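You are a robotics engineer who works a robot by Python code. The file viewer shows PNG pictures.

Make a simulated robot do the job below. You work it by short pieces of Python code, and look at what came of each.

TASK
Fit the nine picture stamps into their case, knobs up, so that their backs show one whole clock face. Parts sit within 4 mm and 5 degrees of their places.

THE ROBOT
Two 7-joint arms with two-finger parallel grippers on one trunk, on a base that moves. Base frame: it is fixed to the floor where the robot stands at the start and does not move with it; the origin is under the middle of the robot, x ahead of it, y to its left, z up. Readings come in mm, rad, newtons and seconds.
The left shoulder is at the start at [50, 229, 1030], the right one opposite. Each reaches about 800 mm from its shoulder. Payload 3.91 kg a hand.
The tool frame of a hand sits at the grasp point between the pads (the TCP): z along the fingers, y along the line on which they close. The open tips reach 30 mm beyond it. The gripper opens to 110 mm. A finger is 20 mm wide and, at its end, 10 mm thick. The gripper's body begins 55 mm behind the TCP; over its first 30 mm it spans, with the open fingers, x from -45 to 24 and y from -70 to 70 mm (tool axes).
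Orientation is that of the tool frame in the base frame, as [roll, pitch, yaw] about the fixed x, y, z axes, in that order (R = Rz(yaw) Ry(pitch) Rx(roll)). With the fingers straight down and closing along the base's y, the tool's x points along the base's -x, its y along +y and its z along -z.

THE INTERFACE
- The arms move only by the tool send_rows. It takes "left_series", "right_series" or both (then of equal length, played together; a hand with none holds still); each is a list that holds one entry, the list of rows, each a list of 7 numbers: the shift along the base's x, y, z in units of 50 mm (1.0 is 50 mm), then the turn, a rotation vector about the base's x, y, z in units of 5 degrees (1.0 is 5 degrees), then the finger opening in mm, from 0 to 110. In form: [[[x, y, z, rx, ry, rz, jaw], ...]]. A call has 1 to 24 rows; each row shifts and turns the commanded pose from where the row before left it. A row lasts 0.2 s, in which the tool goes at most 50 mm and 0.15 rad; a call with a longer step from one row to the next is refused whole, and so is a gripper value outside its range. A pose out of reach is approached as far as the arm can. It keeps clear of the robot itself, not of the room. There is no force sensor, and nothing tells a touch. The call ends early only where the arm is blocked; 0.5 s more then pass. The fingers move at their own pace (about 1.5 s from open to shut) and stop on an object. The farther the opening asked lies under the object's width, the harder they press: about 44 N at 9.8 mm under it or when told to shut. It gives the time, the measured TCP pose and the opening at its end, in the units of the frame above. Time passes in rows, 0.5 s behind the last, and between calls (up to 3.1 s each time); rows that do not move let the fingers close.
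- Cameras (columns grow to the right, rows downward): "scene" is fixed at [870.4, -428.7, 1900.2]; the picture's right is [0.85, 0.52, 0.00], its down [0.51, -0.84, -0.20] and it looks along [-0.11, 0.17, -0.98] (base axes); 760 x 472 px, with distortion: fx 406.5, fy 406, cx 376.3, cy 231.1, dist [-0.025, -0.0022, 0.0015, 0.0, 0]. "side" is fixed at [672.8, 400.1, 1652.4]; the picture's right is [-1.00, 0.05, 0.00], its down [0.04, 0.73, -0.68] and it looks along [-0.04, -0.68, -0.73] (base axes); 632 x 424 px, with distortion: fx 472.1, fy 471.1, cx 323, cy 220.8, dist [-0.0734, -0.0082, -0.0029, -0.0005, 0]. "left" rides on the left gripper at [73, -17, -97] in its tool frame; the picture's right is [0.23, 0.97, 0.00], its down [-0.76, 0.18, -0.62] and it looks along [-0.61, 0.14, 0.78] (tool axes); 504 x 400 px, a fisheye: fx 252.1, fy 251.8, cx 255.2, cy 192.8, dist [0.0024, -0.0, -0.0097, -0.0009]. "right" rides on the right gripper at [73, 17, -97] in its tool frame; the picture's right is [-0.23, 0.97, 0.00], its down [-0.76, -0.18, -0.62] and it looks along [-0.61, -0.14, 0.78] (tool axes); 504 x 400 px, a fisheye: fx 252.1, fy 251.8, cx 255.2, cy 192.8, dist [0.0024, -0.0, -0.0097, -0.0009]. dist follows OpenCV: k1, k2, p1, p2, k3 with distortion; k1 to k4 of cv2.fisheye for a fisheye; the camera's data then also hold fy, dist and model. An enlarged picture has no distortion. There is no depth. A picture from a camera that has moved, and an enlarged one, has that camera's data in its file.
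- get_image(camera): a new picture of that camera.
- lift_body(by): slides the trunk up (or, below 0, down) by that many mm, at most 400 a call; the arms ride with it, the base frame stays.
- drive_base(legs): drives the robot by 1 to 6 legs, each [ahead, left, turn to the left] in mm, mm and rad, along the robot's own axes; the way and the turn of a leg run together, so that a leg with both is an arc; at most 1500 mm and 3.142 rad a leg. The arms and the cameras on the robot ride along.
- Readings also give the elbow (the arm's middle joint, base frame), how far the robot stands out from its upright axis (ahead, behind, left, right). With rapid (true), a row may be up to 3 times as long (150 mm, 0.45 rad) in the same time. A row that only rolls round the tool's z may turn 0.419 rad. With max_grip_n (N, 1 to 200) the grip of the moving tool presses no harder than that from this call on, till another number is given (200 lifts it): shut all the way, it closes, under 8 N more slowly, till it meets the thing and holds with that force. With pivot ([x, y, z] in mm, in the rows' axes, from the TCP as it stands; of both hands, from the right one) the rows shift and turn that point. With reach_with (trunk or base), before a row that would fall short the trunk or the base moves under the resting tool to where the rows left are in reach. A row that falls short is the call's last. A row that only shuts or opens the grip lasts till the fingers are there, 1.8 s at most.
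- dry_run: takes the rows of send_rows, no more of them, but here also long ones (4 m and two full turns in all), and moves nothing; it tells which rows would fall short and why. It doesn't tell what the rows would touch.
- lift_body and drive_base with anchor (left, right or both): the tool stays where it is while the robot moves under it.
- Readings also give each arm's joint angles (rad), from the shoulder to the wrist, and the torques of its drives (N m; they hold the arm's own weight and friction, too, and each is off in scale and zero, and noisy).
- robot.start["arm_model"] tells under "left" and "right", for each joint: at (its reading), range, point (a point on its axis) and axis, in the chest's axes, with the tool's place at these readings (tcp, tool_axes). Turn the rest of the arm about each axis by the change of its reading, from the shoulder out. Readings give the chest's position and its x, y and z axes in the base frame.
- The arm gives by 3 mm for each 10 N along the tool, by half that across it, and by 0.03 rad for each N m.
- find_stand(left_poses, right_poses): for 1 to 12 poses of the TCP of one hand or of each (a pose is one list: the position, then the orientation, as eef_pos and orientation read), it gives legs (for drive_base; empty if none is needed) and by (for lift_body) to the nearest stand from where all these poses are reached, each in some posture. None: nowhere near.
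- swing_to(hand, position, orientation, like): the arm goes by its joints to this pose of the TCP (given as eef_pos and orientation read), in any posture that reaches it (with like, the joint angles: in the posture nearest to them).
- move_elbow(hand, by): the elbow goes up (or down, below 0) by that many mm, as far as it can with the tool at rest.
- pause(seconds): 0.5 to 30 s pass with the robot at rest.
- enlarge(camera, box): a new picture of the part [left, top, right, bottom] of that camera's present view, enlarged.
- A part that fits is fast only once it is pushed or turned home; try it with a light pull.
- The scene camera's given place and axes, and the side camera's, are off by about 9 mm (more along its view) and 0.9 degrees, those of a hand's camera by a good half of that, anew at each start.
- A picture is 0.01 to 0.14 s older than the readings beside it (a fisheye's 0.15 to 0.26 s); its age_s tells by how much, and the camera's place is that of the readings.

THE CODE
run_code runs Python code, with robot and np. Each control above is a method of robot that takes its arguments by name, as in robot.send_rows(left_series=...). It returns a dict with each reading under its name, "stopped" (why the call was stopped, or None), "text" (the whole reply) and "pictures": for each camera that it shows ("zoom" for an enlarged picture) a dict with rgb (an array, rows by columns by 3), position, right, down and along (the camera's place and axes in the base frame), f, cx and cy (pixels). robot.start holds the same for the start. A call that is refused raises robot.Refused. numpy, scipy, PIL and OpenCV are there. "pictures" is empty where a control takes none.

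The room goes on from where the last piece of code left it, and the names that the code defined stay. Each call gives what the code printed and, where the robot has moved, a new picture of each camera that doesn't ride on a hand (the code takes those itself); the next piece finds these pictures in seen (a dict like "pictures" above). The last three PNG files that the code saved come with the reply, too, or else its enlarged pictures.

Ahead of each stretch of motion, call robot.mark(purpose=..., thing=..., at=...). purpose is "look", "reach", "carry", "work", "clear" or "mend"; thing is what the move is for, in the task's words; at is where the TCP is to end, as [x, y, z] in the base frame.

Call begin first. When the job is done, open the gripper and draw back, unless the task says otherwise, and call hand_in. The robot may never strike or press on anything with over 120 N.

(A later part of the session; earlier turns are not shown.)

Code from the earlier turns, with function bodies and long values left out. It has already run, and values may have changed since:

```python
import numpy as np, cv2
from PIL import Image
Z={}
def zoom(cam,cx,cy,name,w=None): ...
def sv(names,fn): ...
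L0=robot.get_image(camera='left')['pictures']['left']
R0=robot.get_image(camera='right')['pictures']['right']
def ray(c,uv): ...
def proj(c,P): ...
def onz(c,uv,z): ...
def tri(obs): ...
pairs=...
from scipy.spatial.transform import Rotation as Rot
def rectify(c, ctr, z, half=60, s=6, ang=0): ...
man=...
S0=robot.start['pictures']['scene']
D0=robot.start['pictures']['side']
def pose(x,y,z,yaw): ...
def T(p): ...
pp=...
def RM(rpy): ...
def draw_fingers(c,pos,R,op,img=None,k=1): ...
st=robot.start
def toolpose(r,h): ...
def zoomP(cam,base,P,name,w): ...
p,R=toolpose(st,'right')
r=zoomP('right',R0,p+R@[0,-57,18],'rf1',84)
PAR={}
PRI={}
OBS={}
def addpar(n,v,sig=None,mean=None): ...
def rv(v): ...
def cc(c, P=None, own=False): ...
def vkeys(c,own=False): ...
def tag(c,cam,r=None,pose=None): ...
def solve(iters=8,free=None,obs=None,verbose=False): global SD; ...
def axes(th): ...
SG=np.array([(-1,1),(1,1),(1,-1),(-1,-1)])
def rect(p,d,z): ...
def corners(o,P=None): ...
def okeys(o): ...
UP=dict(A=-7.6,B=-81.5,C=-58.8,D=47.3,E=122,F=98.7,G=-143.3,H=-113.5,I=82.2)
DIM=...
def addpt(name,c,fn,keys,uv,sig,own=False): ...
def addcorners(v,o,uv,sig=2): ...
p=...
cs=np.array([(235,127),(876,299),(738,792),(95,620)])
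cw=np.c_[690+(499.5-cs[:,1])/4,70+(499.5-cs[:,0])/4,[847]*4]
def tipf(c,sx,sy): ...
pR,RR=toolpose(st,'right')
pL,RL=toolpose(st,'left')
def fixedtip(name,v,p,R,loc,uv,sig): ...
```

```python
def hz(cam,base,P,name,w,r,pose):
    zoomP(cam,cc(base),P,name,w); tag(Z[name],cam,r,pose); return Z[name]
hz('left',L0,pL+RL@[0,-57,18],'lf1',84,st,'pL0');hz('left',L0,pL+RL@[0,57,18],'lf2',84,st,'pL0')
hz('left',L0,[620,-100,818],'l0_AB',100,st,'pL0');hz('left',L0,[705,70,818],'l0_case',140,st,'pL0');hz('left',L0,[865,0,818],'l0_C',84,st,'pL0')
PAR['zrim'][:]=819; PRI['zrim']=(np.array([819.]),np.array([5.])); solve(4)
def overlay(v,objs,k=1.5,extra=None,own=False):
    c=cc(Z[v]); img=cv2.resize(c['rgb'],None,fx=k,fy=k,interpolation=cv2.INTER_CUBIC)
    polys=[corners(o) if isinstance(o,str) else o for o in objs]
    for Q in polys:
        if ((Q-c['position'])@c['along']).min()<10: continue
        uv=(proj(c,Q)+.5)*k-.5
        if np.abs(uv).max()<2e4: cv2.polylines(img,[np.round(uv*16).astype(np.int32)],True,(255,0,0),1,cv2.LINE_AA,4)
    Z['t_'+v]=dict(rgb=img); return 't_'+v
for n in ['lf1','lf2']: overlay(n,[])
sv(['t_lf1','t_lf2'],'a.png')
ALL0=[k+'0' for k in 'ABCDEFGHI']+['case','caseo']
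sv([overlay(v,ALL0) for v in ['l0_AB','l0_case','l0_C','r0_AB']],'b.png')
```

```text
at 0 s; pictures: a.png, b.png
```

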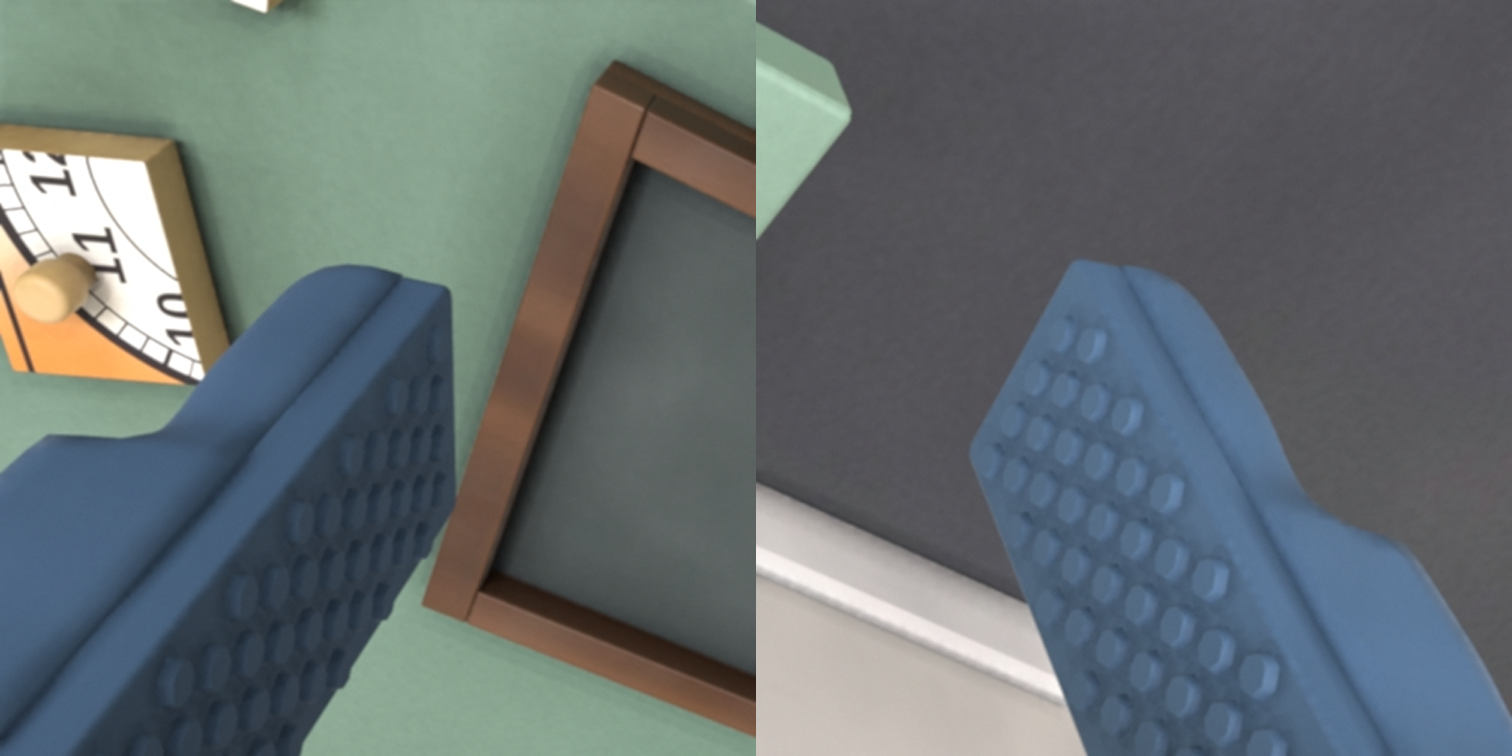

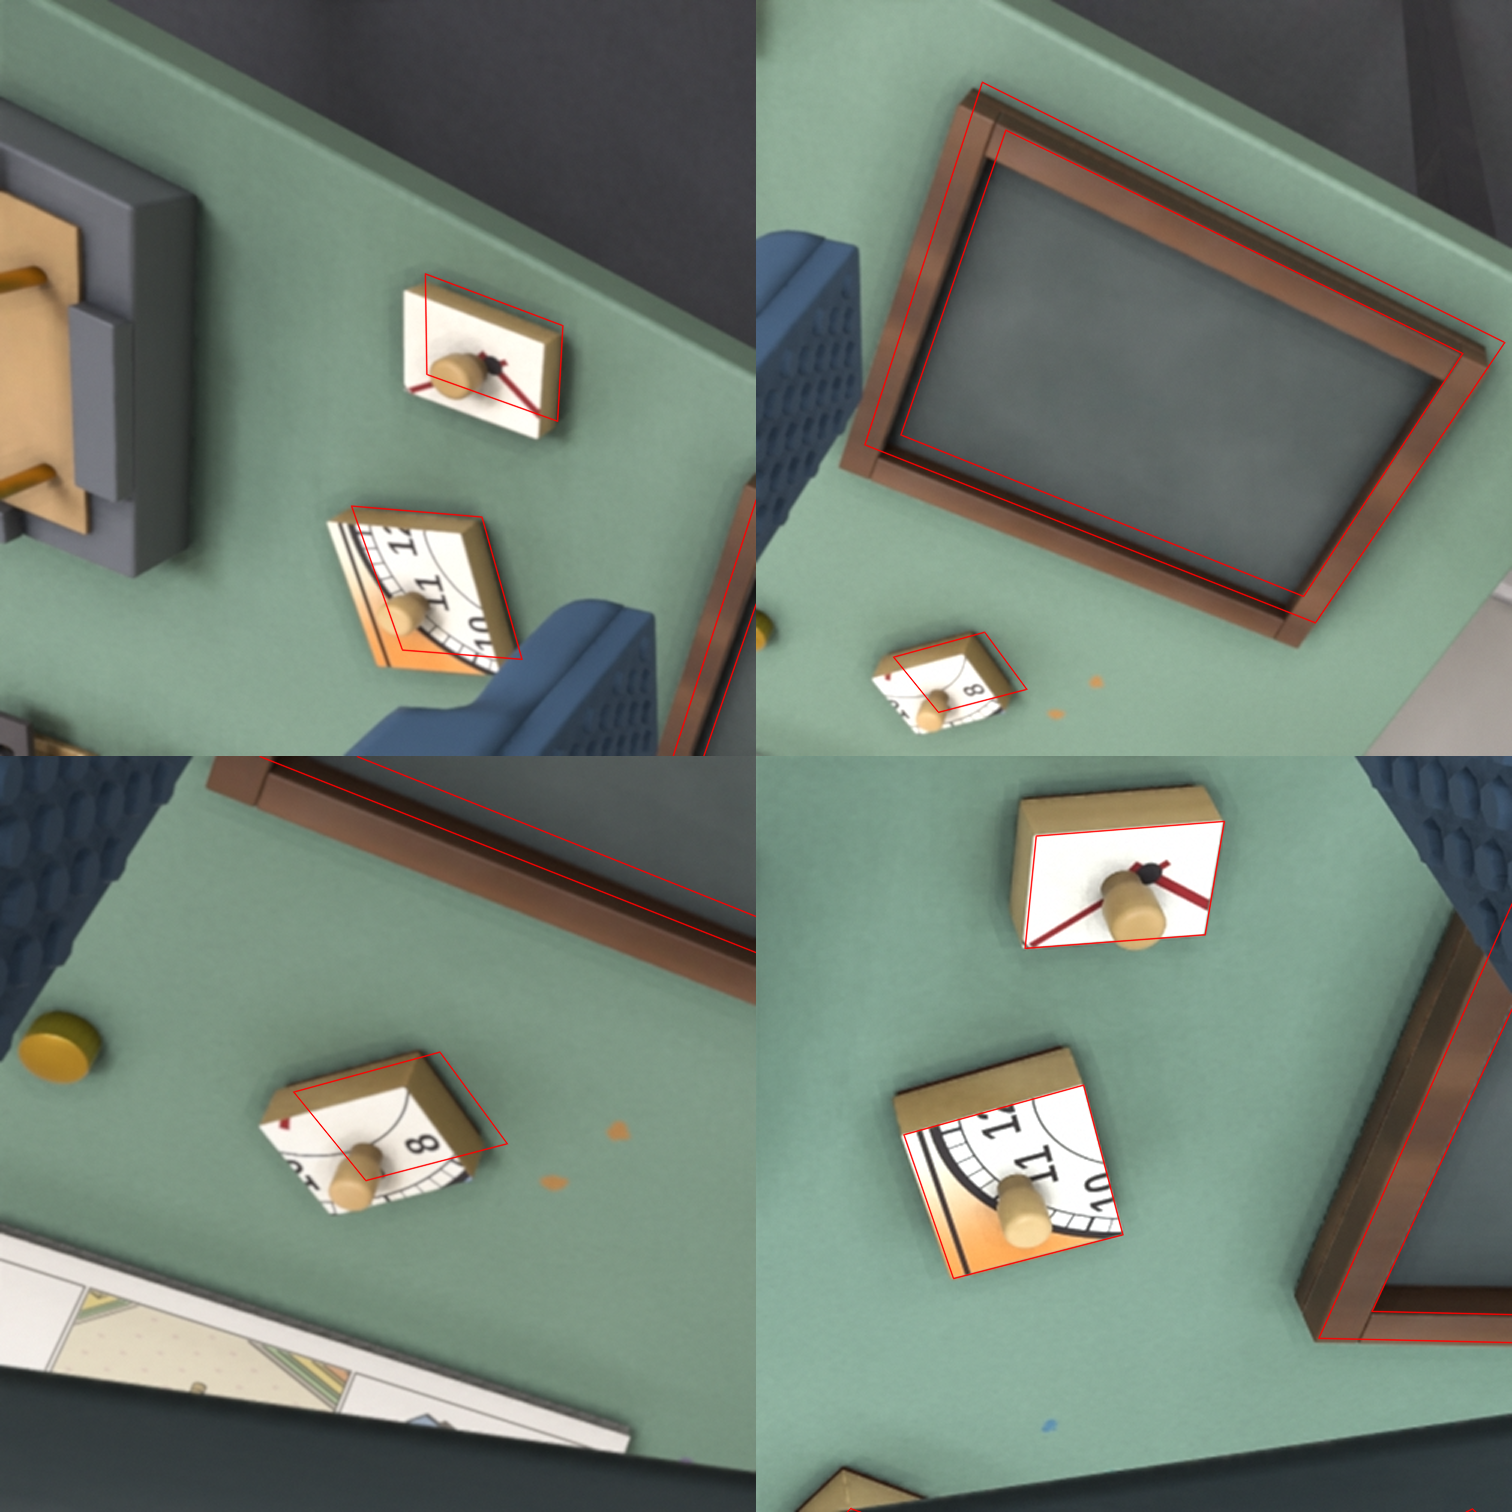

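```python
def k15(p,ox=0,oy=0): return (np.array(p,float)-[ox,oy]+.5)/1.5-.5
for v,sx,sy,uv in [('lf1',1,-1,(451,287)),('lf1',-1,-1,(457,505)),('lf2',1,1,(318,259)),('lf2',-1,1,(212,456))]:
    addpt(f'tip{v}{sx}',Z[v],tipf(Z[v],sx,sy),['tip'],k15(uv),2.5,own=True)
addcorners('l0_AB','A0',k15([(404,291),(545,343),(539,438),(405,388)]))
addcorners('l0_C','C0',k15([(260,1124),(405,1087),(472,1180),(333,1217)],0,756))
addcorners('l0_case','case',k15([(985,153),(1441,380),(1286,620),(878,455)],756,0))
addcorners('l0_case','caseo',k15([(960,103),(1484,367),(1298,648),(840,467)],756,0))
print(solve(8))
def fingermask(c,extra_open=0):
    # mask of the hand's own fingers and body in a hand view
    m=np.zeros(c['rgb'].shape[:2],np.uint8)
    if 'tp' not in c: return m
    k=cc(c,own=True); o=c['op']/2
    for s in(-1,1):
        for (z0,z1,t,w) in((-2,31,11,11),(-55,8,17,13.5)):
            pts=np.array([[x,s*y,z] for z in(z0,z1) for x in(-w,w) for y in(o-1,o+t)])
            uv=proj(k,c['tp']+pts@c['tR'].T); cv2.fillConvexPoly(m,cv2.convexHull(np.round(uv).astype(np.int32)),1)
    pts=np.array([[x,y,z] for z in(-54,-70) for x in(-45,26) for y in(-70,70)])
    uv=proj(k,c['tp']+pts@c['tR'].T); cv2.fillConvexPoly(m,cv2.convexHull(np.round(uv).astype(np.int32)),1)
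    return m
def hullmask(m,c,pts):
    if ((pts-c['position'])@c['along']).min()<10: return
    uv=proj(c,pts)
    if np.abs(uv).max()<1e5: cv2.fillConvexPoly(m,cv2.convexHull(np.round(uv).astype(np.int32)),1)
def knobpts(Q,r=7.5,h=18):
    n=np.cross(Q[3]-Q[0],Q[1]-Q[0]); n/=np.linalg.norm(n); n*=np.sign(n[2]); a=np.linspace(0,2*np.pi,16)
    return np.vstack([Q.mean(0)+np.c_[r*np.cos(a),r*np.sin(a),0*a]+n*hh for hh in(0,h)])
def find_edge(c,P0,P1,mask,srch,sgn=None,t0=.06,minlen=14):
    a,b=proj(c,[P0,P1]); L=np.linalg.norm(b-a)
    if not np.isfinite(L) or L<10 or L>2e4: return None
    d=(b-a)/L; n=np.array([-d[1],d[0]]); H,W=mask.shape
    t=np.linspace(t0,1-t0,int(min(L,1500)/1.5)); pts=a+t[:,None]*(b-a)
    ok=np.ones(len(t),bool)
    for o in(-srch-2,0,srch+2):
        q=pts+o*n; ins=(q[:,0]>1)&(q[:,0]<W-2)&(q[:,1]>1)&(q[:,1]<H-2)
        ok&=ins; ok[ins]&=mask[q[ins,1].round().astype(int),q[ins,0].round().astype(int)]==0
    if ok.sum()*1.5<minlen: return None
    t=t[ok];pts=pts[ok]
    st_=.25; offs=np.arange(-srch-1,srch+1.01,st_)
    Q=pts[:,None,:]+offs[None,:,None]*n
    if 'g' not in c['_raw']: c['_raw']['g']=cv2.GaussianBlur(c['rgb'].astype(np.float32),(0,0),.8)
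    I=cv2.remap(c['_raw']['g'],Q[...,0].astype(np.float32),Q[...,1].astype(np.float32),cv2.INTER_LINEAR)
    G=np.linalg.norm(I[:,4:]-I[:,:-4],axis=2); og=offs[2:-2]
    G=np.sqrt(G+1)
    s=(t-t[0])/max(t[-1]-t[0],1e-6); best=(-1,0,0); N=len(og); rows=np.arange(len(t))
    stp=max(1,int(srch/3))
    def sc(i,j): return G[rows,np.round(i+(j-i)*s).astype(int)].mean()*(1-.25*((og[i]+og[j])/2/srch)**2)
    for i in range(0,N,stp):
        for j in range(0,N,stp):
            v=sc(i,j)
            if v>best[0]: best=(v,i,j)
    i0=best[1]+(best[2]-best[1])*s; e=[];w=[]
    for r_ in rows:
        lo=int(max(round(i0[r_])-7,0));hi=int(min(round(i0[r_])+8,N)); g=G[r_,lo:hi]**2; m=g.argmax()
        gg=np.clip(g-.6*g[m],0,None); e.append((gg*og[lo:hi]).sum()/gg.sum()); w.append(min(g[m],np.median(G.max(1)**2)))
    e=np.array(e);w=np.array(w);A=np.c_[1-s,s];ww=w.copy()
    for it in range(6):
        x=np.linalg.lstsq(A*np.sqrt(ww)[:,None],e*np.sqrt(ww),rcond=None)[0]; r_=e-A@x; ww=w/(1+(r_/.4)**2)
    return dict(uv=np.array([pts[0]+x[0]*n,pts[-1]+x[1]*n]),off=x,mad=np.median(np.abs(r_)),g=np.median(w),len=len(t)*1.5)
EDG={}
def edges(v,o,srch_mm=1.2,sig_mm=.12,occl=(),skip=(),fn=None,keys=None,own=False,quiet=True,only=None):
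    c0=Z[v]; c=cc(c0,own=own); c['_raw']=c0
    fn=fn or (lambda P:corners(o,P)); keys=keys or okeys(o); Q=fn(PAR)
    if ((Q-c['position'])@c['along']).min()<20: return
    m=fingermask(c0)
    if not o.startswith('case'): hullmask(m,c,knobpts(Q))
    for q in occl: hullmask(m,c,q)
    for e in range(4):
        OBS.pop(f'e_{v}_{o}_{e}',None);EDG.pop((v,o,e),None)
        if e in skip or (only is not None and e not in only): continue
        P0,P1=Q[e],Q[(e+1)%4]; mid=(P0+P1)/2; out=mid-Q.mean(0); out/=np.linalg.norm(out)
        a,b,m0,m1=proj(c,[P0,P1,mid,mid+out]); d=(b-a)/np.linalg.norm(b-a); sc=abs(np.cross(d,m1-m0))
        view=(c['position']-mid); side=(view@out)/view[2]*(-1 if o=='case' else 1)   # >0: side face is seen
        f=find_edge(c,P0,P1,m,min(max(srch_mm*sc,2.5),25))
        if f is None or f['g']<3.5 or f['mad']>.6: continue
        sig=np.hypot(sig_mm*sc,.35)*(3 if 0<side<.1 else 1)*(2 if f['len']<40 else 1)
        def res(P,e=e,uv=f['uv'],sig=sig):
            Q=fn(P); a,b=proj(cc(c0,P,own),[Q[e],Q[(e+1)%4]]); d=(b-a)/np.linalg.norm(b-a)
            return np.cross(d,uv-a)/sig
        OBS[f'e_{v}_{o}_{e}']=dict(keys=vkeys(c0,own)+keys,f=res); EDG[(v,o,e)]=f
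        if not quiet: print(v,o,e,np.round(f['off']/sc,2),round(f['mad'],2),round(f['g']),f['len'])
import warnings; warnings.filterwarnings('ignore')
VIS={'s_AB':'AB','s_CD':'CD','s_EG':'EGF','s_FG':'FG','s_HI':'HI','d_AB':'AB','d_C':'C','d_D':'D','d_E':'EGH','d_HI':'GHI','r0_AB':'AB','l0_AB':'AB','l0_C':'C'}
zoom('scene',417,128,'s_case6'); tag(Z['s_case6'],'scene')
for it in range(2):
    for v,s in VIS.items():
        for k in s: edges(v,k+'0',1.3 if it==0 else .9)
    for v in('s_case','s_case6','d_case','l0_case','r0_AB','lf1'):
        for o in('case','caseo'): edges(v,o,1.3 if it==0 else .9)
    for n in list(OBS):
        if n.startswith('m_'): OBS.pop(n)
    print(solve(6),len(OBS))
for n in PAR: print(n,PAR[n],SD[n])
for n,o in OBS.items():
    r=o['f'](PAR)
    if np.abs(r).max()>2.5: print(n,np.round(r,1))
sv([overlay(v,ALL0,1) for v in ['s_AB','s_CD','s_EG','s_HI','s_case6','d_case']],'a.png')
```

```text
35.27872811201901
64.9869151538001 154
55.5719484766977 154
cam_scene [-1.041 -5.063 -9.085 -0.017 -0.    -0.002] [1.925 1.598 2.357 0.001 0.001 0.001]
cam_side [ 3.848  0.08  -1.337 -0.009  0.006 -0.001] [1.287 0.883 1.83  0.001 0.001 0.001]
cam_left [ 0.7   -4.307  2.205  0.008  0.012 -0.005] [0.324 0.314 0.76  0.001 0.002 0.001]
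cam_right [-1.882 -3.2    6.238 -0.008  0.001  0.006] [0.349 0.354 0.778 0.002 0.002 0.002]
pR0 [ 0.178  0.028 -0.015  0.    -0.    -0.   ] [0.448 0.456 0.461 0.001 0.001 0.001]
pL0 [-0.155  0.015 -0.069  0.     0.     0.   ] [0.44  0.469 0.453 0.001 0.001 0.001]
ztop [817.715] [1.132]
zrim [819.76] [1.149]
wall [11.591] [0.059]
floor [3.] [3.]
ztab [829.] [20.]
hknob [16.] [5.]
case [701.958  72.823  -0.263] [0.943 0.654 0.002]
dim_case [170.946 130.918] [0.462 0.35 ]
A0 [586.087 -86.929  -0.14 ] [0.67  0.508 0.003]
dim_A [41.103 31.232] [0.136 0.125]
B0 [ 674.642 -116.081   -1.427] [0.855 0.6   0.002]
dim_B [55.274 45.148] [0.194 0.149]
C0 [867.629  -2.035  -1.012] [1.316 0.783 0.003]
dim_C [37.231 45.145] [0.171 0.163]
D0 [ 841.536 -164.869    0.832] [1.246 0.816 0.002]
dim_D [57.064 71.06 ] [0.204 0.229]
E0 [ 776.381 -498.029    2.131] [1.249 1.389 0.002]
dim_E [30.954 91.2  ] [0.194 0.291]
F0 [ 961.83  -412.939    1.716] [1.622 1.332 0.003]
dim_F [57.291 57.194] [0.353 0.209]
G0 [ 925.263 -506.086   -2.481] [1.579 1.511 0.002]
dim_G [41.168 51.075] [0.179 0.17 ]
H0 [ 894.367 -608.571   -1.973] [1.579 1.733 0.003]
dim_H [69.076 37.064] [0.235 0.167]
I0 [ 963.029 -654.223    1.434] [1.766 1.895 0.004]
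dim_I [23.214 45.176] [0.174 0.214]
tip [ 9.753  0.516 29.946] [0.125 0.297 0.294]
e_l0_case_case_1 [3.  0.5]
at 0 s; pictures: a.png
```

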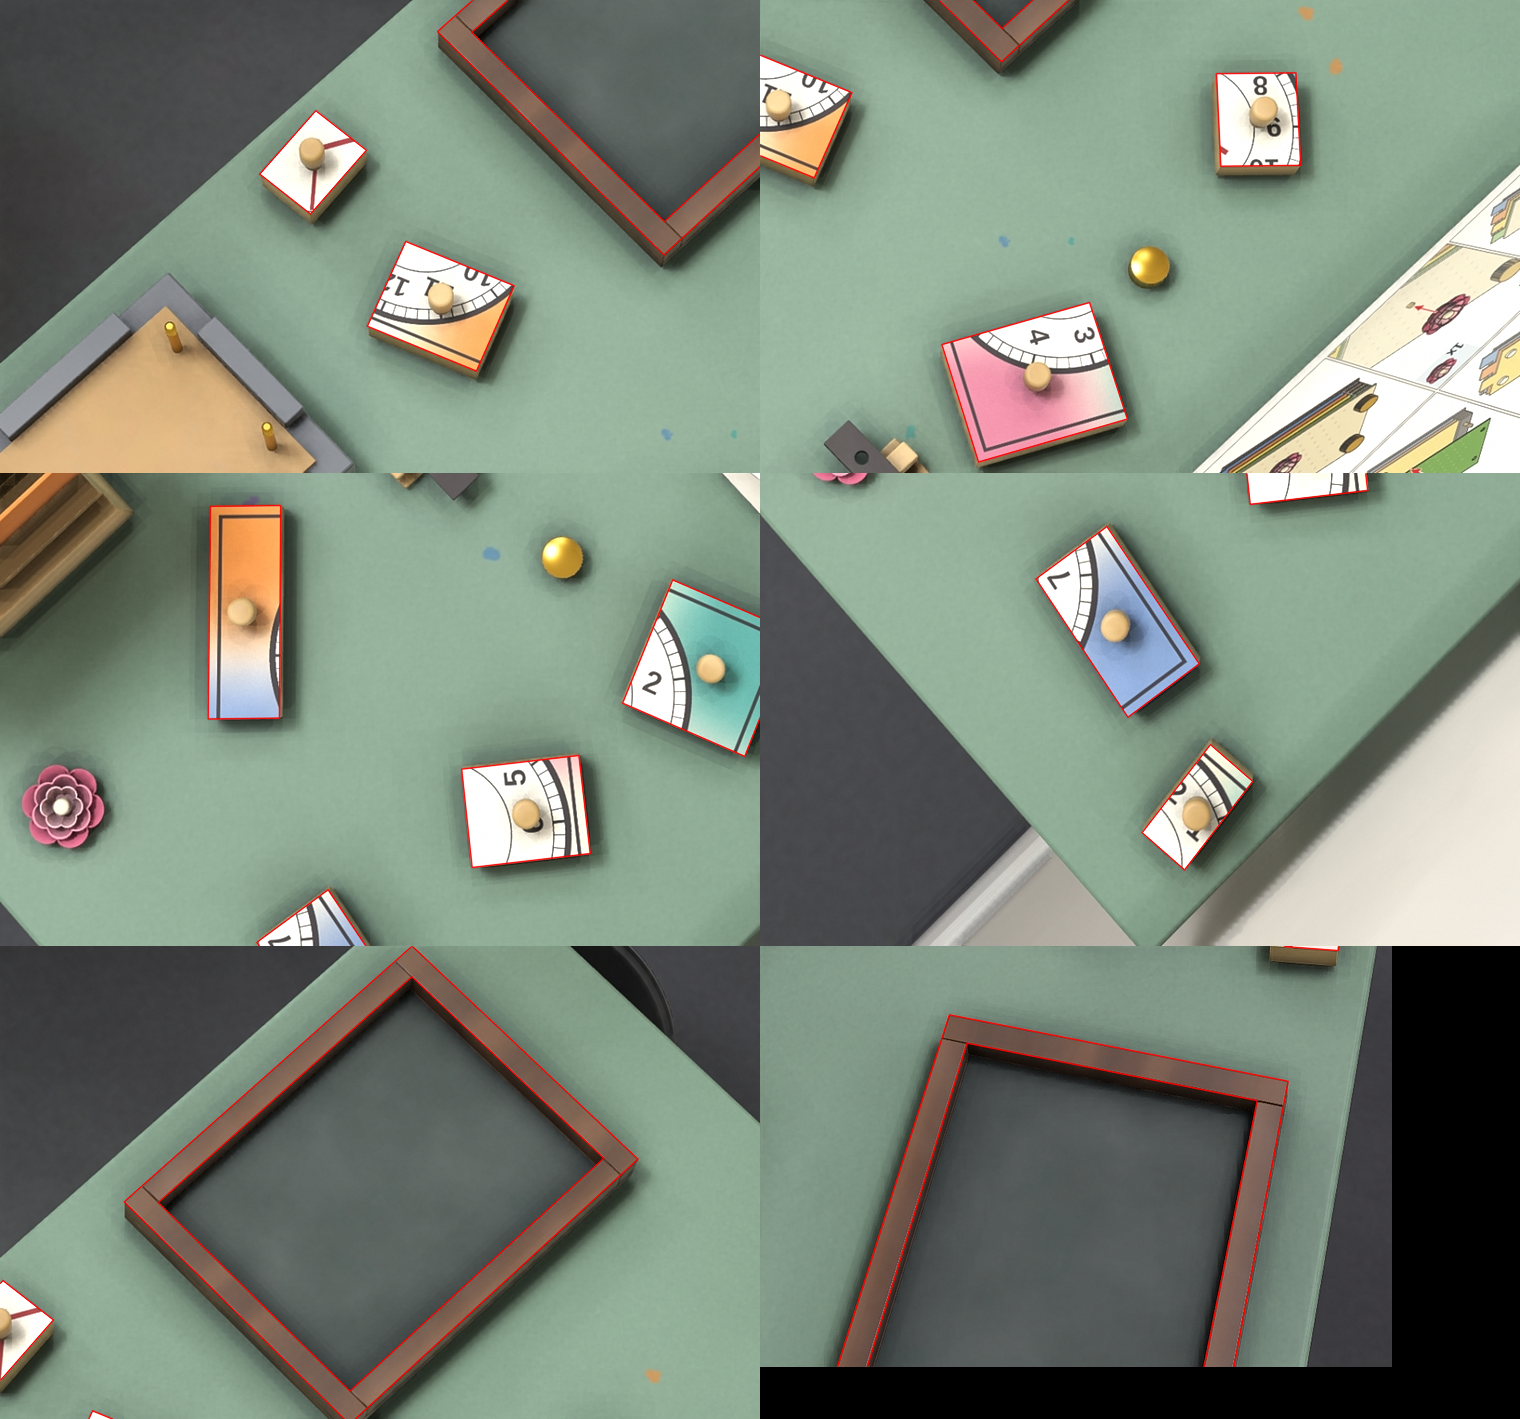

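```python
CELL=dict(E=(0,38,32,92),B=(32,84,56,46),I=(88,84,24,46),F=(112,72,58,58),C=(32,38,38,46),A=(70,52,42,32),D=(112,0,58,72),H=(0,0,70,38),G=(70,0,42,52))
NOM={k:np.array([x+w/2-85,y+h/2-65]) for k,(x,y,w,h) in CELL.items()}
s=6; canvas=np.zeros((130*s,170*s,3),np.uint8)
for k,(x,y,w,h) in CELL.items():
    p=PAR[k+'0']; im=rectify(cc(Z[man[k][0]]),p[:2],PAR['ztop'][0],half=50,s=s,ang=np.degrees(p[2]))
    n=im.shape[0]//2; t=im[n-(h-1)*s//2:n+(h-1)*s//2,n-(w-1)*s//2:n+(w-1)*s//2]
    canvas[(130-y-h)*s+3:(130-y-h)*s+3+t.shape[0],x*s+3:x*s+3+t.shape[1]]=t
Image.fromarray(canvas).save('a.png')
np.set_printoptions(precision=1)
tt=[tri([(cc(Z[a]),p),(cc(Z[b]),q)]) for k,(a,p,b,q) in pairs.items() if k in('blue','teal','blue2','orange','Ak','Bk','Dk','Hk')]
for t in tt: print(t)
TC=onz(cc(S0),[(431,73),(211,266),(353,430)],800); print(TC)
def T(p):
    p=np.array(p,float); d=p[...,:2]-TC[0,:2]; a=np.radians(-15.05)
    return np.stack([d@np.array([np.sin(a),-np.cos(a)]),d@np.array([np.cos(a),np.sin(a)])],-1)
def Tinv(u,v):
    a=np.radians(-15.05); return TC[0,:2]+u*np.array([np.sin(a),-np.cos(a)])+v*np.array([np.cos(a),np.sin(a)])
print(T(TC))
for k,(a,p,b,q) in pp.items():
    P,e=tri([(cc(Z[a]),p),(cc(Z[b]),q)]); print(k,P,e,T(P))
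print('alb back right foot',T(onz(cc(Z['s_alb']),[(259,470)],800)))
print('wall-floor',T(onz(cc(S0),[(285,462),(330,420),(570,182),(740,8)],0)))
print('table legs', T(onz(cc(R0),[((1382-1008)/2,163/2),((1700-1008)/2,178/2)],0)))
for k in 'ABCDEFGHI': print(k,T(PAR[k+'0']),np.degrees(PAR[k+'0'][2]))
print('case',T(PAR['case']),'robot',T([0,0]))
zoom('side',590,270,'d_ch',w=170);tag(Z['d_ch'],'side'); zoom('scene',225,45,'s_ch',w=170);tag(Z['s_ch'],'scene')
zoom('scene',280,430,'s_wall',w=250);tag(Z['s_wall'],'scene'); zoom('side',230,120,'d_wall',w=250);tag(Z['d_wall'],'side')
sv(['s_ch','d_ch','s_wall','d_wall'],'b.png')
```

```text
(array([586.3, -87.3, 834.9]), [0.2, 0.2])
(array([ 674.8, -116.2,  835.2]), [0.3, 0.3])
(array([ 841.5, -165. ,  834.2]), [0.3, 0.3])
(array([ 894.3, -608.5,  833.5]), [0.3, 0.3])
(array([ 795. , -109.6,  799.8]), [0.0, 0.0])
(array([822. , -93.1, 799.6]), [0.1, 0.1])
(array([ 855.7, -420.5,  800.4]), [0.2, 0.2])
(array([886.5,  46.7, 800.3]), [0.2, 0.2])
[[ 644.9  256.9  800. ]
 [ 420.9 -564.9  800. ]
 [ 976.4 -717.9  800. ]]
[[  0.    0. ]
 [851.8  -2.9]
 [855.3 573.3]]
alb_top_right [1023.8 -364.3 1063.4] [1.7, 1.7] [501.6 527.3]
alb_bot_right [ 880.3 -325.7  815.2] [1.2, 1.2] [501.5 378.6]
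alb_bot_left [994.   79.9 804.8] [0.0, 0.0] [ 80.3 383.2]
orange_topL [ 704.8 -457.7  951.1] [5.9, 5.9] [674.5 243.5]
orange_topR [ 664.1 -593.   948.6] [0.1, 0.1] [815.7 239.2]
green_topR [ 619.5 -598.8  936.4] [0.6, 0.6] [833.  197.7]
white_topR [ 582.9 -572.1  931.2] [0.1, 0.1] [816.7 155.4]
yel_topR [ 502.2 -548.8  904.2] [0.0, 0.0] [815.2  71.5]
yel_topL [ 537.6 -418.5  905.7] [0.2, 0.2] [680.1  71.8]
tabFR [ 421.4 -569.2  798. ] [0.2, 0.2] [855.8  -1.3]
knee [368.1  20.5 853.7] [9.9, 9.9] [ 300.2 -205.9]
alb back right foot [[501.3 568.9]]
wall-floor [[ 1342.1   595.9]
 [ 1083.1   603.1]
 [ -512.9   607.5]
 [-1991.    603. ]]
table legs [[811.3  64.3]
 [ 40.6  68.8]]
A [347.3  32.5] -8.009102348964202
B [352.5 125.6] -81.77413151084038
C [192.2 282.3] -57.96113517410439
D [356.3 299.4] 47.65059357267948
E [694.9 323. ] 122.07511805906985
F [564.6 480. ] 98.32019545883412
G [664.  468.9] -142.15741156155676
H [771.  465.7] -113.06709849505329
I [797.3 543.8] 82.17521944761944
case [163.  102.9] robot [ 415.6 -556. ]
at 0 s; pictures: a.png, b.png
```

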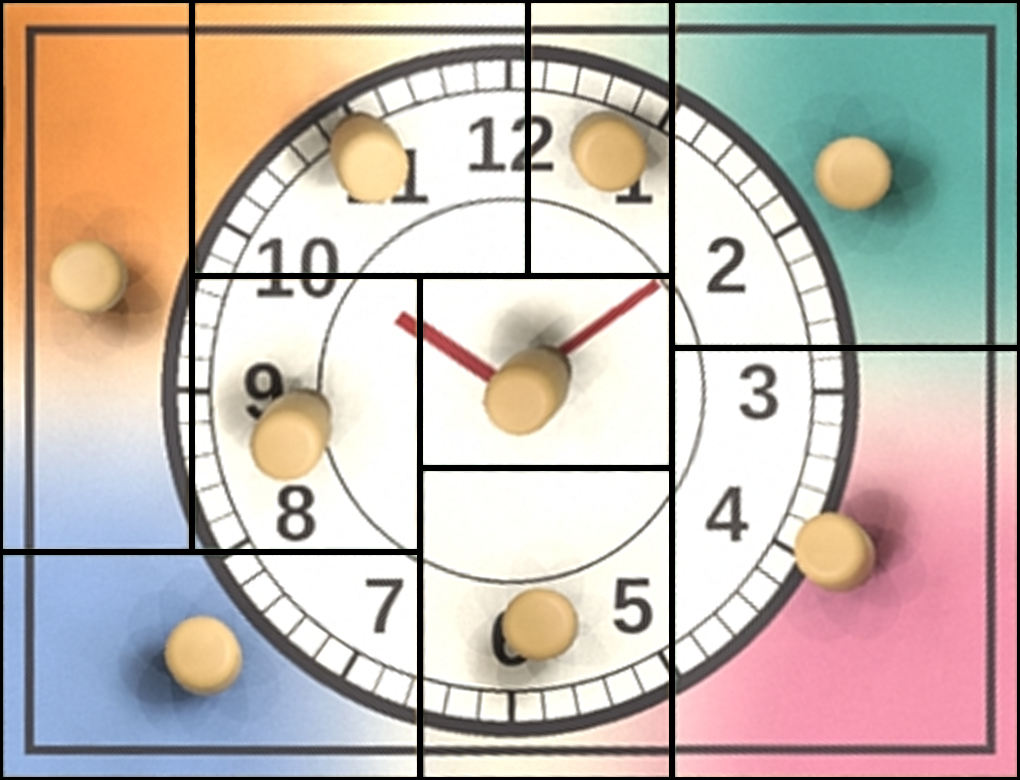

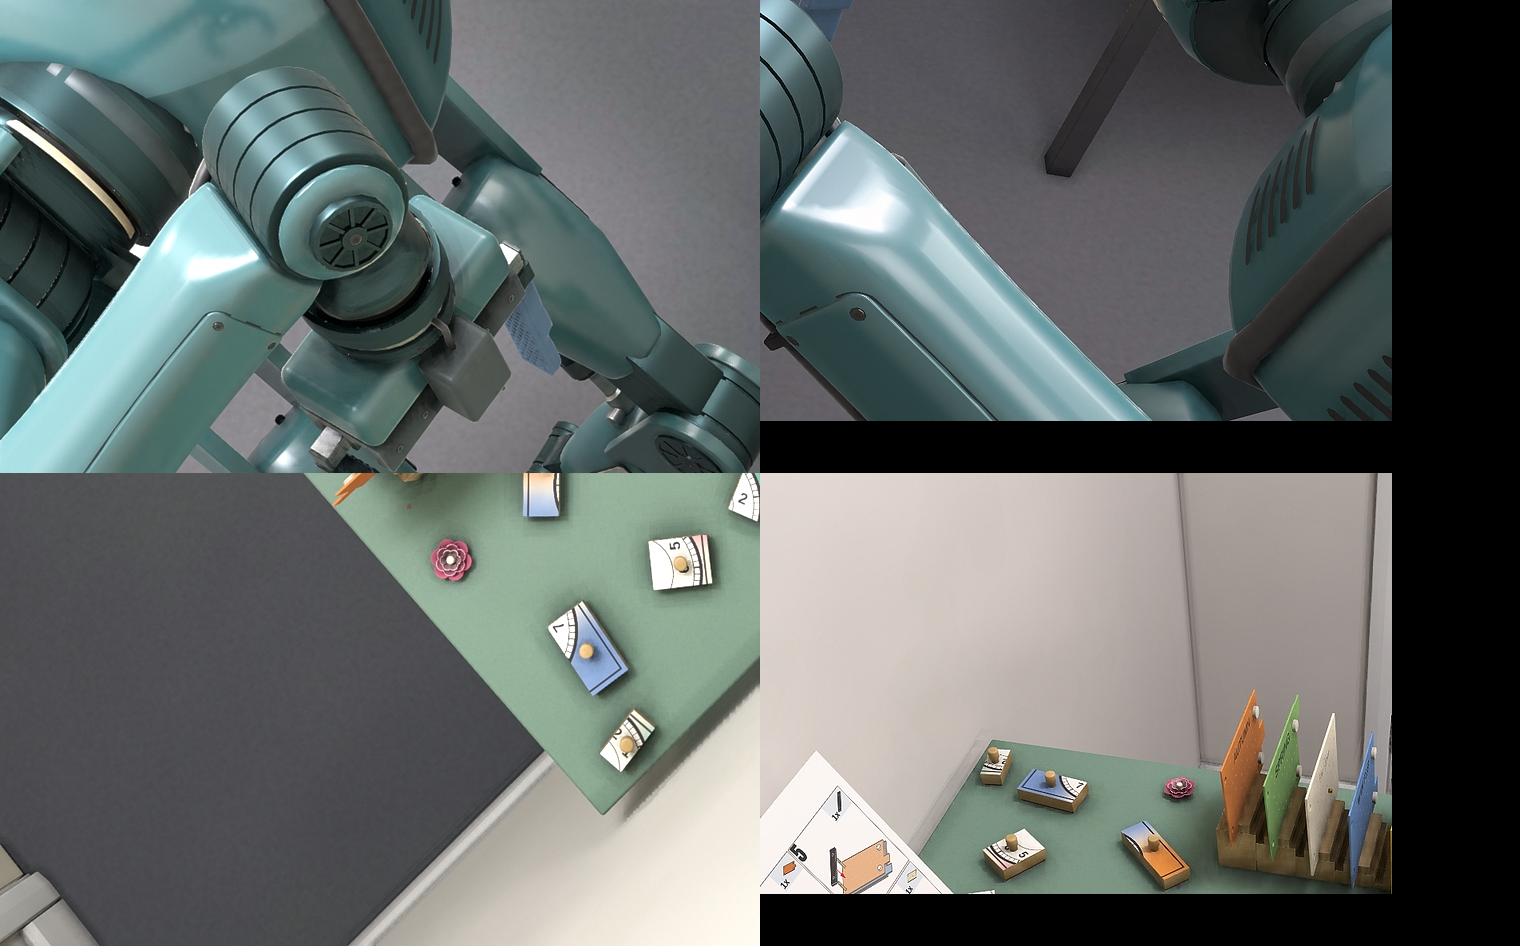

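```python
def tr(a,p,b,q,h=None):
    P,e=tri([(cc(Z[a]),p),(cc(Z[b]),q)])
    if h: pp_,R_=toolpose(st,h); return (P-pp_)@R_,e
    return P,e
print('chest tip',tr('s_ch',(425,160),'d_ch',(478,374)))
print('vent low',tr('s_ch',(437,38),'d_ch',(629,357)))
print('bolt left hip',tr('s_ch',(457,181),'d_ch',(360,383)))
def grid_hand(cam,base,h,name,w,off):
    p,R=toolpose(st,h); zoomP(cam,cc(base),p+R@off,name,w); tag(Z[name],cam)
    c=cc(Z[name]); img=c['rgb'].copy()
    def box(lo,hi,col):
        pts=np.array([[x,y,z] for x in(lo[0],hi[0]) for y in(lo[1],hi[1]) for z in(lo[2],hi[2])]); uv=proj(c,p+pts@R.T)
        for i in range(8):
            for j in range(i):
                if bin(i^j).count('1')==1: cv2.line(img,tuple(uv[i].round().astype(int).tolist()),tuple(uv[j].round().astype(int).tolist()),col,1,cv2.LINE_AA)
    box((-24,-55,-110),(24,55,-62),(255,0,0)); box((-55,-17,-120),(-24,17,-75),(255,255,0)); box((-45,-45,-235),(45,45,-145),(0,255,255))
    Z['t_'+name]=dict(rgb=img)
grid_hand('side',D0,'right','gh1',150,[0,0,-110]);grid_hand('scene',S0,'right','gh2',130,[0,0,-110]);grid_hand('side',D0,'left','gh3',200,[0,0,-110]);grid_hand('scene',S0,'left','gh4',110,[0,0,-80])
sv(['t_gh1','t_gh2','t_gh3','t_gh4'],'a.png')
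def P6(xy,z,phi): return [float(xy[0]),float(xy[1]),z,-np.pi,0,float(np.radians(phi+180))]
for nm,ps in dict(I=[P6(PAR['I0'],850,-50)],F=[P6(PAR['F0'],850,-50)],far=[P6(Tinv(450,600),850,-50)],far2=[P6(Tinv(450,650),850,-50)],far3=[P6(Tinv(450,700),850,-50)],
    all=[P6(PAR['I0'],850,-50),P6(Tinv(94,122),852,-150),P6(PAR['A0'],850,-50),P6(PAR['B0'],850,-50),P6(PAR['C0'],850,-50)]).items():
    r=robot.find_stand(right_poses=ps); lg=r.get('legs'); print(nm,r['text'].replace('\n',' '), T(lg[0][:2]) if lg else None)
```

```text
chest tip (array([154.1,  -0.5, 930.5]), [0.2, 0.2])
vent low (array([ 152.3,   41.3, 1006.9]), [12.9, 12.9])
bolt left hip (array([198. ,  -4.6, 930.1]), [15.2, 15.2])
I legs: [[600.0, -900.0, 0.0], [0.0, 0.0, 0.524]] by: 0.0 [1128.9  257.1]
F legs: [[300.0, -225.0, 0.0], [0.0, 0.0, 0.524]] by: 0.0 [ 555.  -207.9]
far legs: None by: None None
far2 legs: None by: None None
far3 legs: None by: None None
all legs: [[300.0, -225.0, 0.0], [0.0, 0.0, 1.047]] by: 100.0 [ 555.  -207.9]
at 0 s; pictures: scene, side, a.png
```

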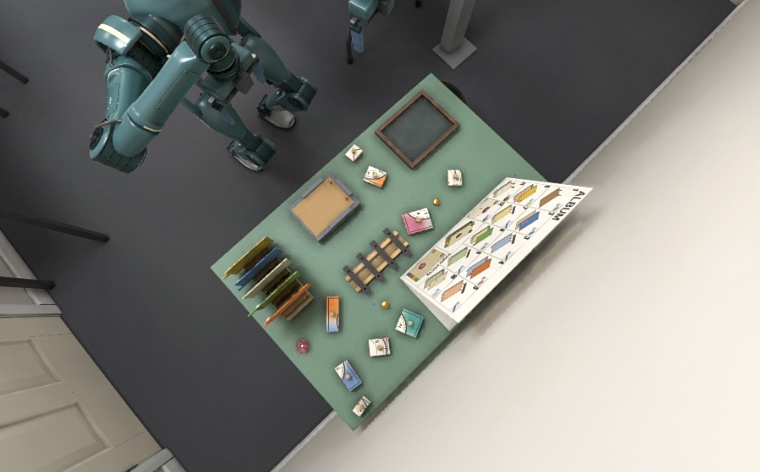

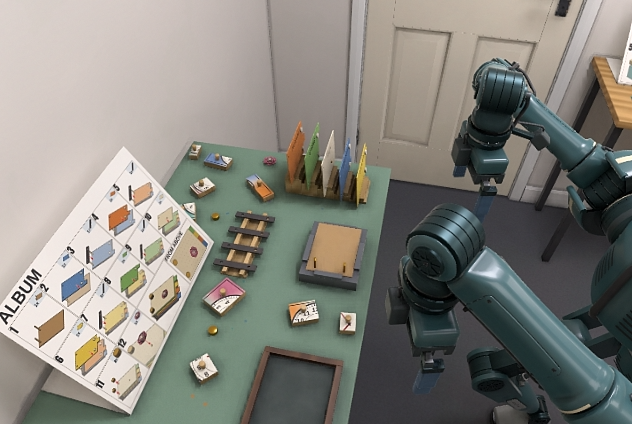

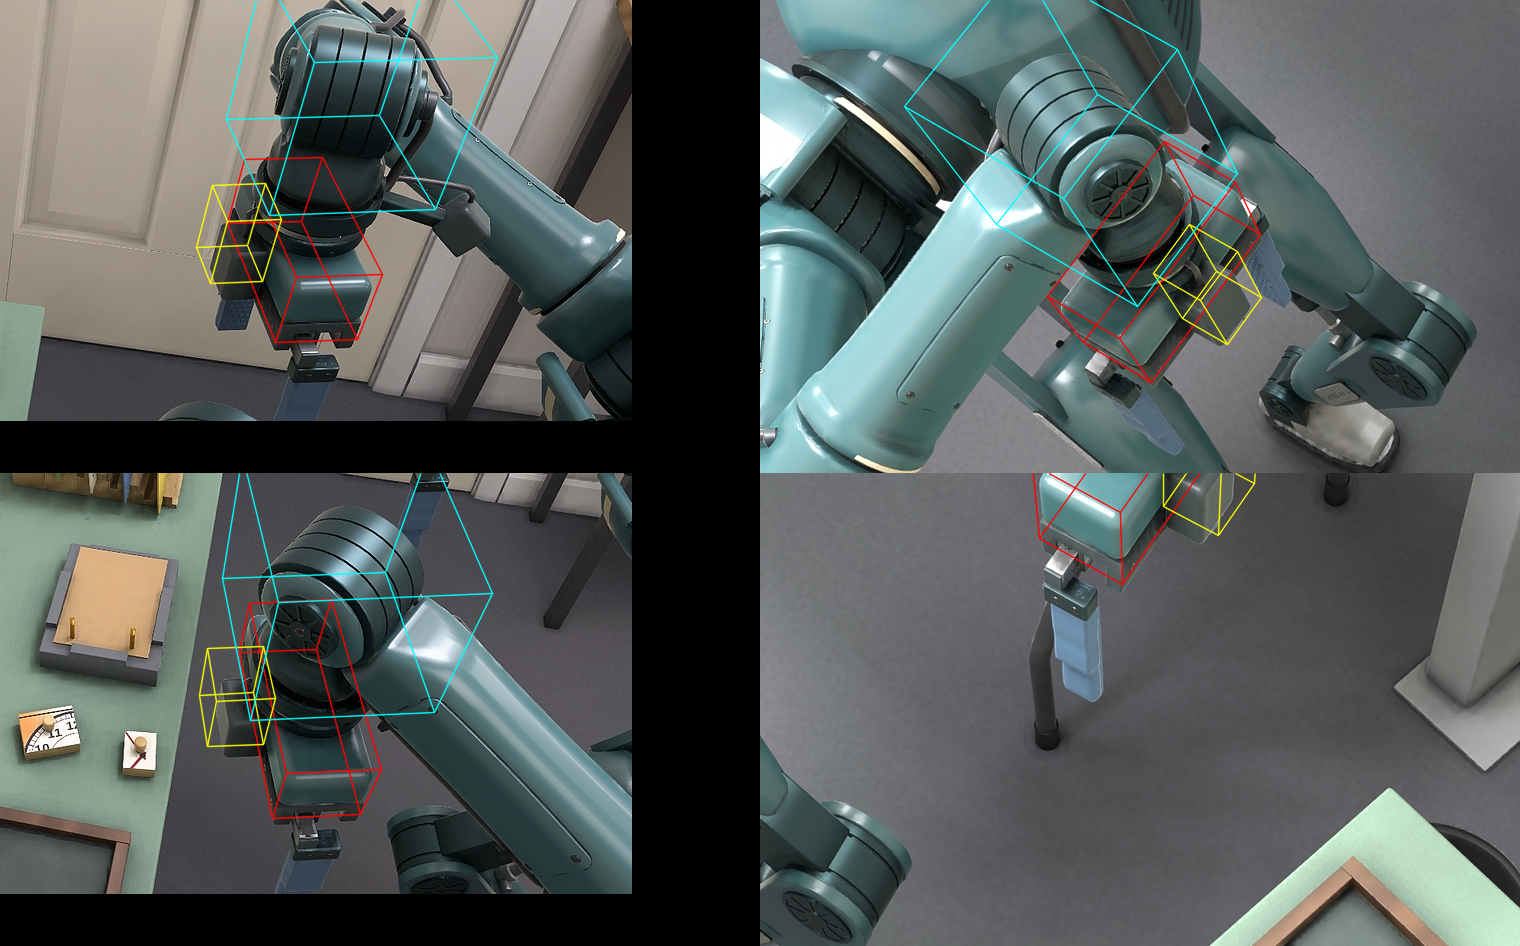

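```python
AM=robot.start['arm_model']['right']
a_at=np.array(AM['at']);a_pt=np.array(AM['point']);a_ax=np.array(AM['axis']);a_ax/=np.linalg.norm(a_ax,axis=1,keepdims=True);a_rg=np.array(AM['range'])
a_R=np.array(AM['tool_axes']).T;a_p=np.array(AM['tcp'])
def fk(q):
    R=np.eye(3);t=np.zeros(3);pts=[];ax=[]
    for i in range(7):
        pts.append(R@a_pt[i]+t);ax.append(R@a_ax[i])
        Q=rv(a_ax[i]*(q[i]-a_at[i])); t=R@(a_pt[i]-Q@a_pt[i])+t; R=R@Q
    return R@a_p+t,R@a_R,np.array(pts),np.array(ax)
def Rphi(phi): return RM([np.pi,0,np.radians(phi+180)])
def ik(p,R,q,elb=None,n=60):
    q=q.copy()
    for it in range(n):
        pp_,RR_,pts,ax=fk(q); e=np.r_[(p-pp_)/300,Rot.from_matrix(R@RR_.T).as_rotvec()]
        J=np.vstack([np.cross(ax,pp_-pts).T/300,ax.T])
        if elb is not None:
            Je=np.cross(ax,pts[3]-pts)[:,2]/300; Je[3:]=0; J=np.vstack([J,.2*Je]); e=np.r_[e,.2*(elb-pts[3][2])/300]
        dq=J.T@np.linalg.solve(J@J.T+1e-4*np.eye(len(e)),e); q+=dq*min(1,.3/(np.abs(dq).max()+1e-9))
        if np.abs(e).max()<1e-4: break
    return q,np.abs(e[:6]).max()
TH=np.degrees(PAR['case'][2])
def slot(k,off=(0,0)):
    rt,up=axes(PAR['case'][2]); n=NOM[k]+off; return PAR['case'][:2]+n[0]*rt[:2]+n[1]*up[:2]
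ROT={k:(TH-np.degrees(PAR[k+'0'][2])+180)%360-180 for k in 'ABCDEFGHI'}; print(ROT)
def evalstand(u,v,hd,lift,PH,elb=0):
    c=Tinv(u,v); Rb=rv([0,0,np.radians(hd)]); o=np.r_[c,1030+lift]
    print('stand',c,'shoulder',T(o+Rb@[50,-229,0]))
    for k in 'HEDFGIBCA':
        s=''
        for xy,phi in((PAR[k+'0'][:2],PH[k]),(slot(k),PH[k]+ROT[k])):
            p=Rb.T@(np.r_[xy,851]-o); q0=a_at.copy(); q0[6]=-3
            # j7 by continuity
            q,e=ik(p,fk(a_at)[1],a_at,elb=1110+elb-o[2],n=100); q[6]-=np.radians(phi-hd)
            pts=fk(q)[2]; el=o+Rb@pts[3]
            s+=f' | {p[:2].round()} q{np.degrees(q).round().astype(int)} el{T(el).round()} {el[2]:.0f} e{e:.3f}'
        print(k,s)
print(np.degrees(a_rg).round())
PH=dict(H=-110,E=-100,D=-20,F=-60,G=-140,I=-50,B=-60,C=-40,A=-20)
np.set_printoptions(precision=1,linewidth=220)
evalstand(530,-215,45,130,PH)
r=robot.dry_run(right_series=[[[1,0,0,0,0,0,30]]]); print(r['text'])
```

```text
{'A': np.float64(-7.0691142151184465), 'B': np.float64(66.69591494675774), 'C': np.float64(42.88291861002176), 'D': np.float64(-62.72881013676212), 'E': np.float64(-137.1533346231525), 'F': np.float64(-113.39841202291676), 'G': np.float64(127.07919499747413), 'H': np.float64(97.98888193097065), 'I': np.float64(-97.25343601170208)}
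[[ -66.  170.]
 [ -23.  147.]
 [-147.  147.]
 [   2.  144.]
 [-164.  164.]
 [-115.  115.]
 [-172.  172.]]
stand [ 299.6 -199.1] shoulder [601.    8.4]
H  | [ 131. -710.] q[ 107  120 -117   77  -96   77  -65] el[852. 184.] 1110 e0.000 | [497. -27.] q[ 81  13 -99  76 -96  77 -59] el[366. 205.] 1110 e0.000
E  | [ 126. -549.] q[ 101  136 -117  118 -106   78  -49] el[892. 106.] 1110 e0.000 | [546. -74.] q[ 81  15 -98  66 -94  77 154] el[372. 213.] 1110 e0.000
D  | [ 407. -359.] q[  64   71  -81  106 -103   78  -79] el[649. 311.] 1110 e0.000 | [414. -95.] q[  80   31 -100  104 -102   78   23] el[438. 268.] 1110 e0.000
F  | [ 317. -619.] q[ 145  100 -156   82  -97   77  -88] el[765. 267.] 1110 e0.000 | [ 446. -151.] q[  79   38  -98  101 -101   77  102] el[472. 286.] 1110 e0.000
G  | [ 225. -659.] q[ 114  111 -125   84  -97   77  -19] el[821. 222.] 1110 e0.000 | [452. -61.] q[  81   23 -100   92  -99   77  -51] el[402. 241.] 1110 e0.000
I  | [ 147. -791.] q[ 128  104 -137   43  -88   77 -143] el[788. 251.] 1110 e0.000 | [ 485. -136.] q[ 80  32 -97  90 -99  77  72] el[442. 271.] 1110 e0.000
B  | [ 324. -206.] q[  75   58 -100  129 -111   78   -1] el[576. 314.] 1110 e0.000 | [ 519. -116.] q[ 81  25 -97  79 -96  77 -87] el[411. 249.] 1110 e0.000
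C  | [ 541. -262.] q[ 79  41 -94  76 -96  77 -59] el[485. 292.] 1110 e0.000 | [504. -72.] q[ 81  20 -98  79 -96  77 -77] el[390. 231.] 1110 e0.000
A  | [ 282. -123.] q[  80   40 -107  133 -112   78  -19] el[483. 292.] 1110 e0.000 | [473. -98.] q[ 80  27 -99  90 -99  77 -43] el[420. 256.] 1110 e0.000
every row is in reach
at 0 s; pictures: scene, side
```

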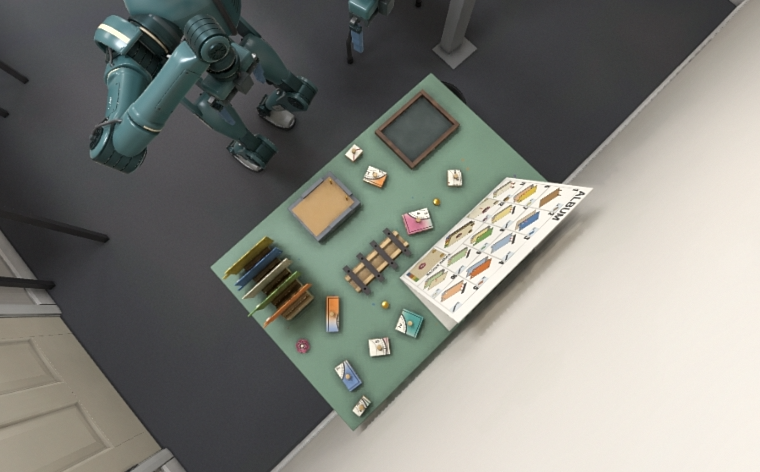

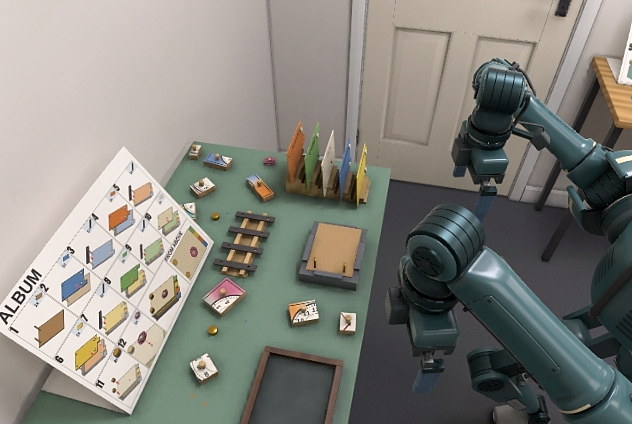

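```python
c=cc(Z['s_rob'])
def sym(a,b):
    m=dict(c); F=np.array([1,-1,1.])
    for k in('position','right','down','along'): m[k]=c[k]*F
    return tri([(c,a),(m,b)])
print('knee',sym((655,235),(547,375)));print('thigh top',sym((515,120),(412,256)));print('toe',sym((615,322),(533,432)))
print('bar',sym((492,70),(345,260)))
print(T(onz(cc(S0),[(105,238),(52,284),(455,55),(350,62)],0)))
for lift in (0,100,150,200):
    pass
r=robot.find_stand(right_poses=[P6(PAR['I0'],850,-50),P6(Tinv(94,122),852,-150),P6(PAR['A0'],850,-20),P6(PAR['F0'],850,-60),P6(PAR['E0'],850,-100)]); print(r['text'])
zoom('scene',250,110,'s_legs',w=190); Image.fromarray(cv2.resize(Z['s_legs']['rgb'],None,fx=1.6,fy=1.6,interpolation=cv2.INTER_CUBIC)).save('a.png')
hz('right',R0,[560,-200,780],'r0_under',300,st,'pR0'); Image.fromarray(cv2.resize(Z['r0_under']['rgb'],None,fx=1.6,fy=1.6,interpolation=cv2.INTER_CUBIC)).save('b.png')
```

```text
knee (array([213.2, 140. , 498.2]), [5.8, 5.8])
thigh top (array([ 21.1, 123.7, 650.7]), [0.7, 0.7])
toe (array([ -0.1, 146.9, -52.4]), [4.4, 4.4])
bar (array([-58. , 175.7, 644.7]), [1.2, 1.2])
[[1321.3 -749.7]
 [1641.3 -748.3]
 [-600.7 -270.8]
 [-171.9 -620. ]]
legs: [[300.0, -225.0, 0.0], [0.0, 0.0, 1.047]]
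by: 100.0
at 0 s; pictures: scene, side, a.png, b.png
```

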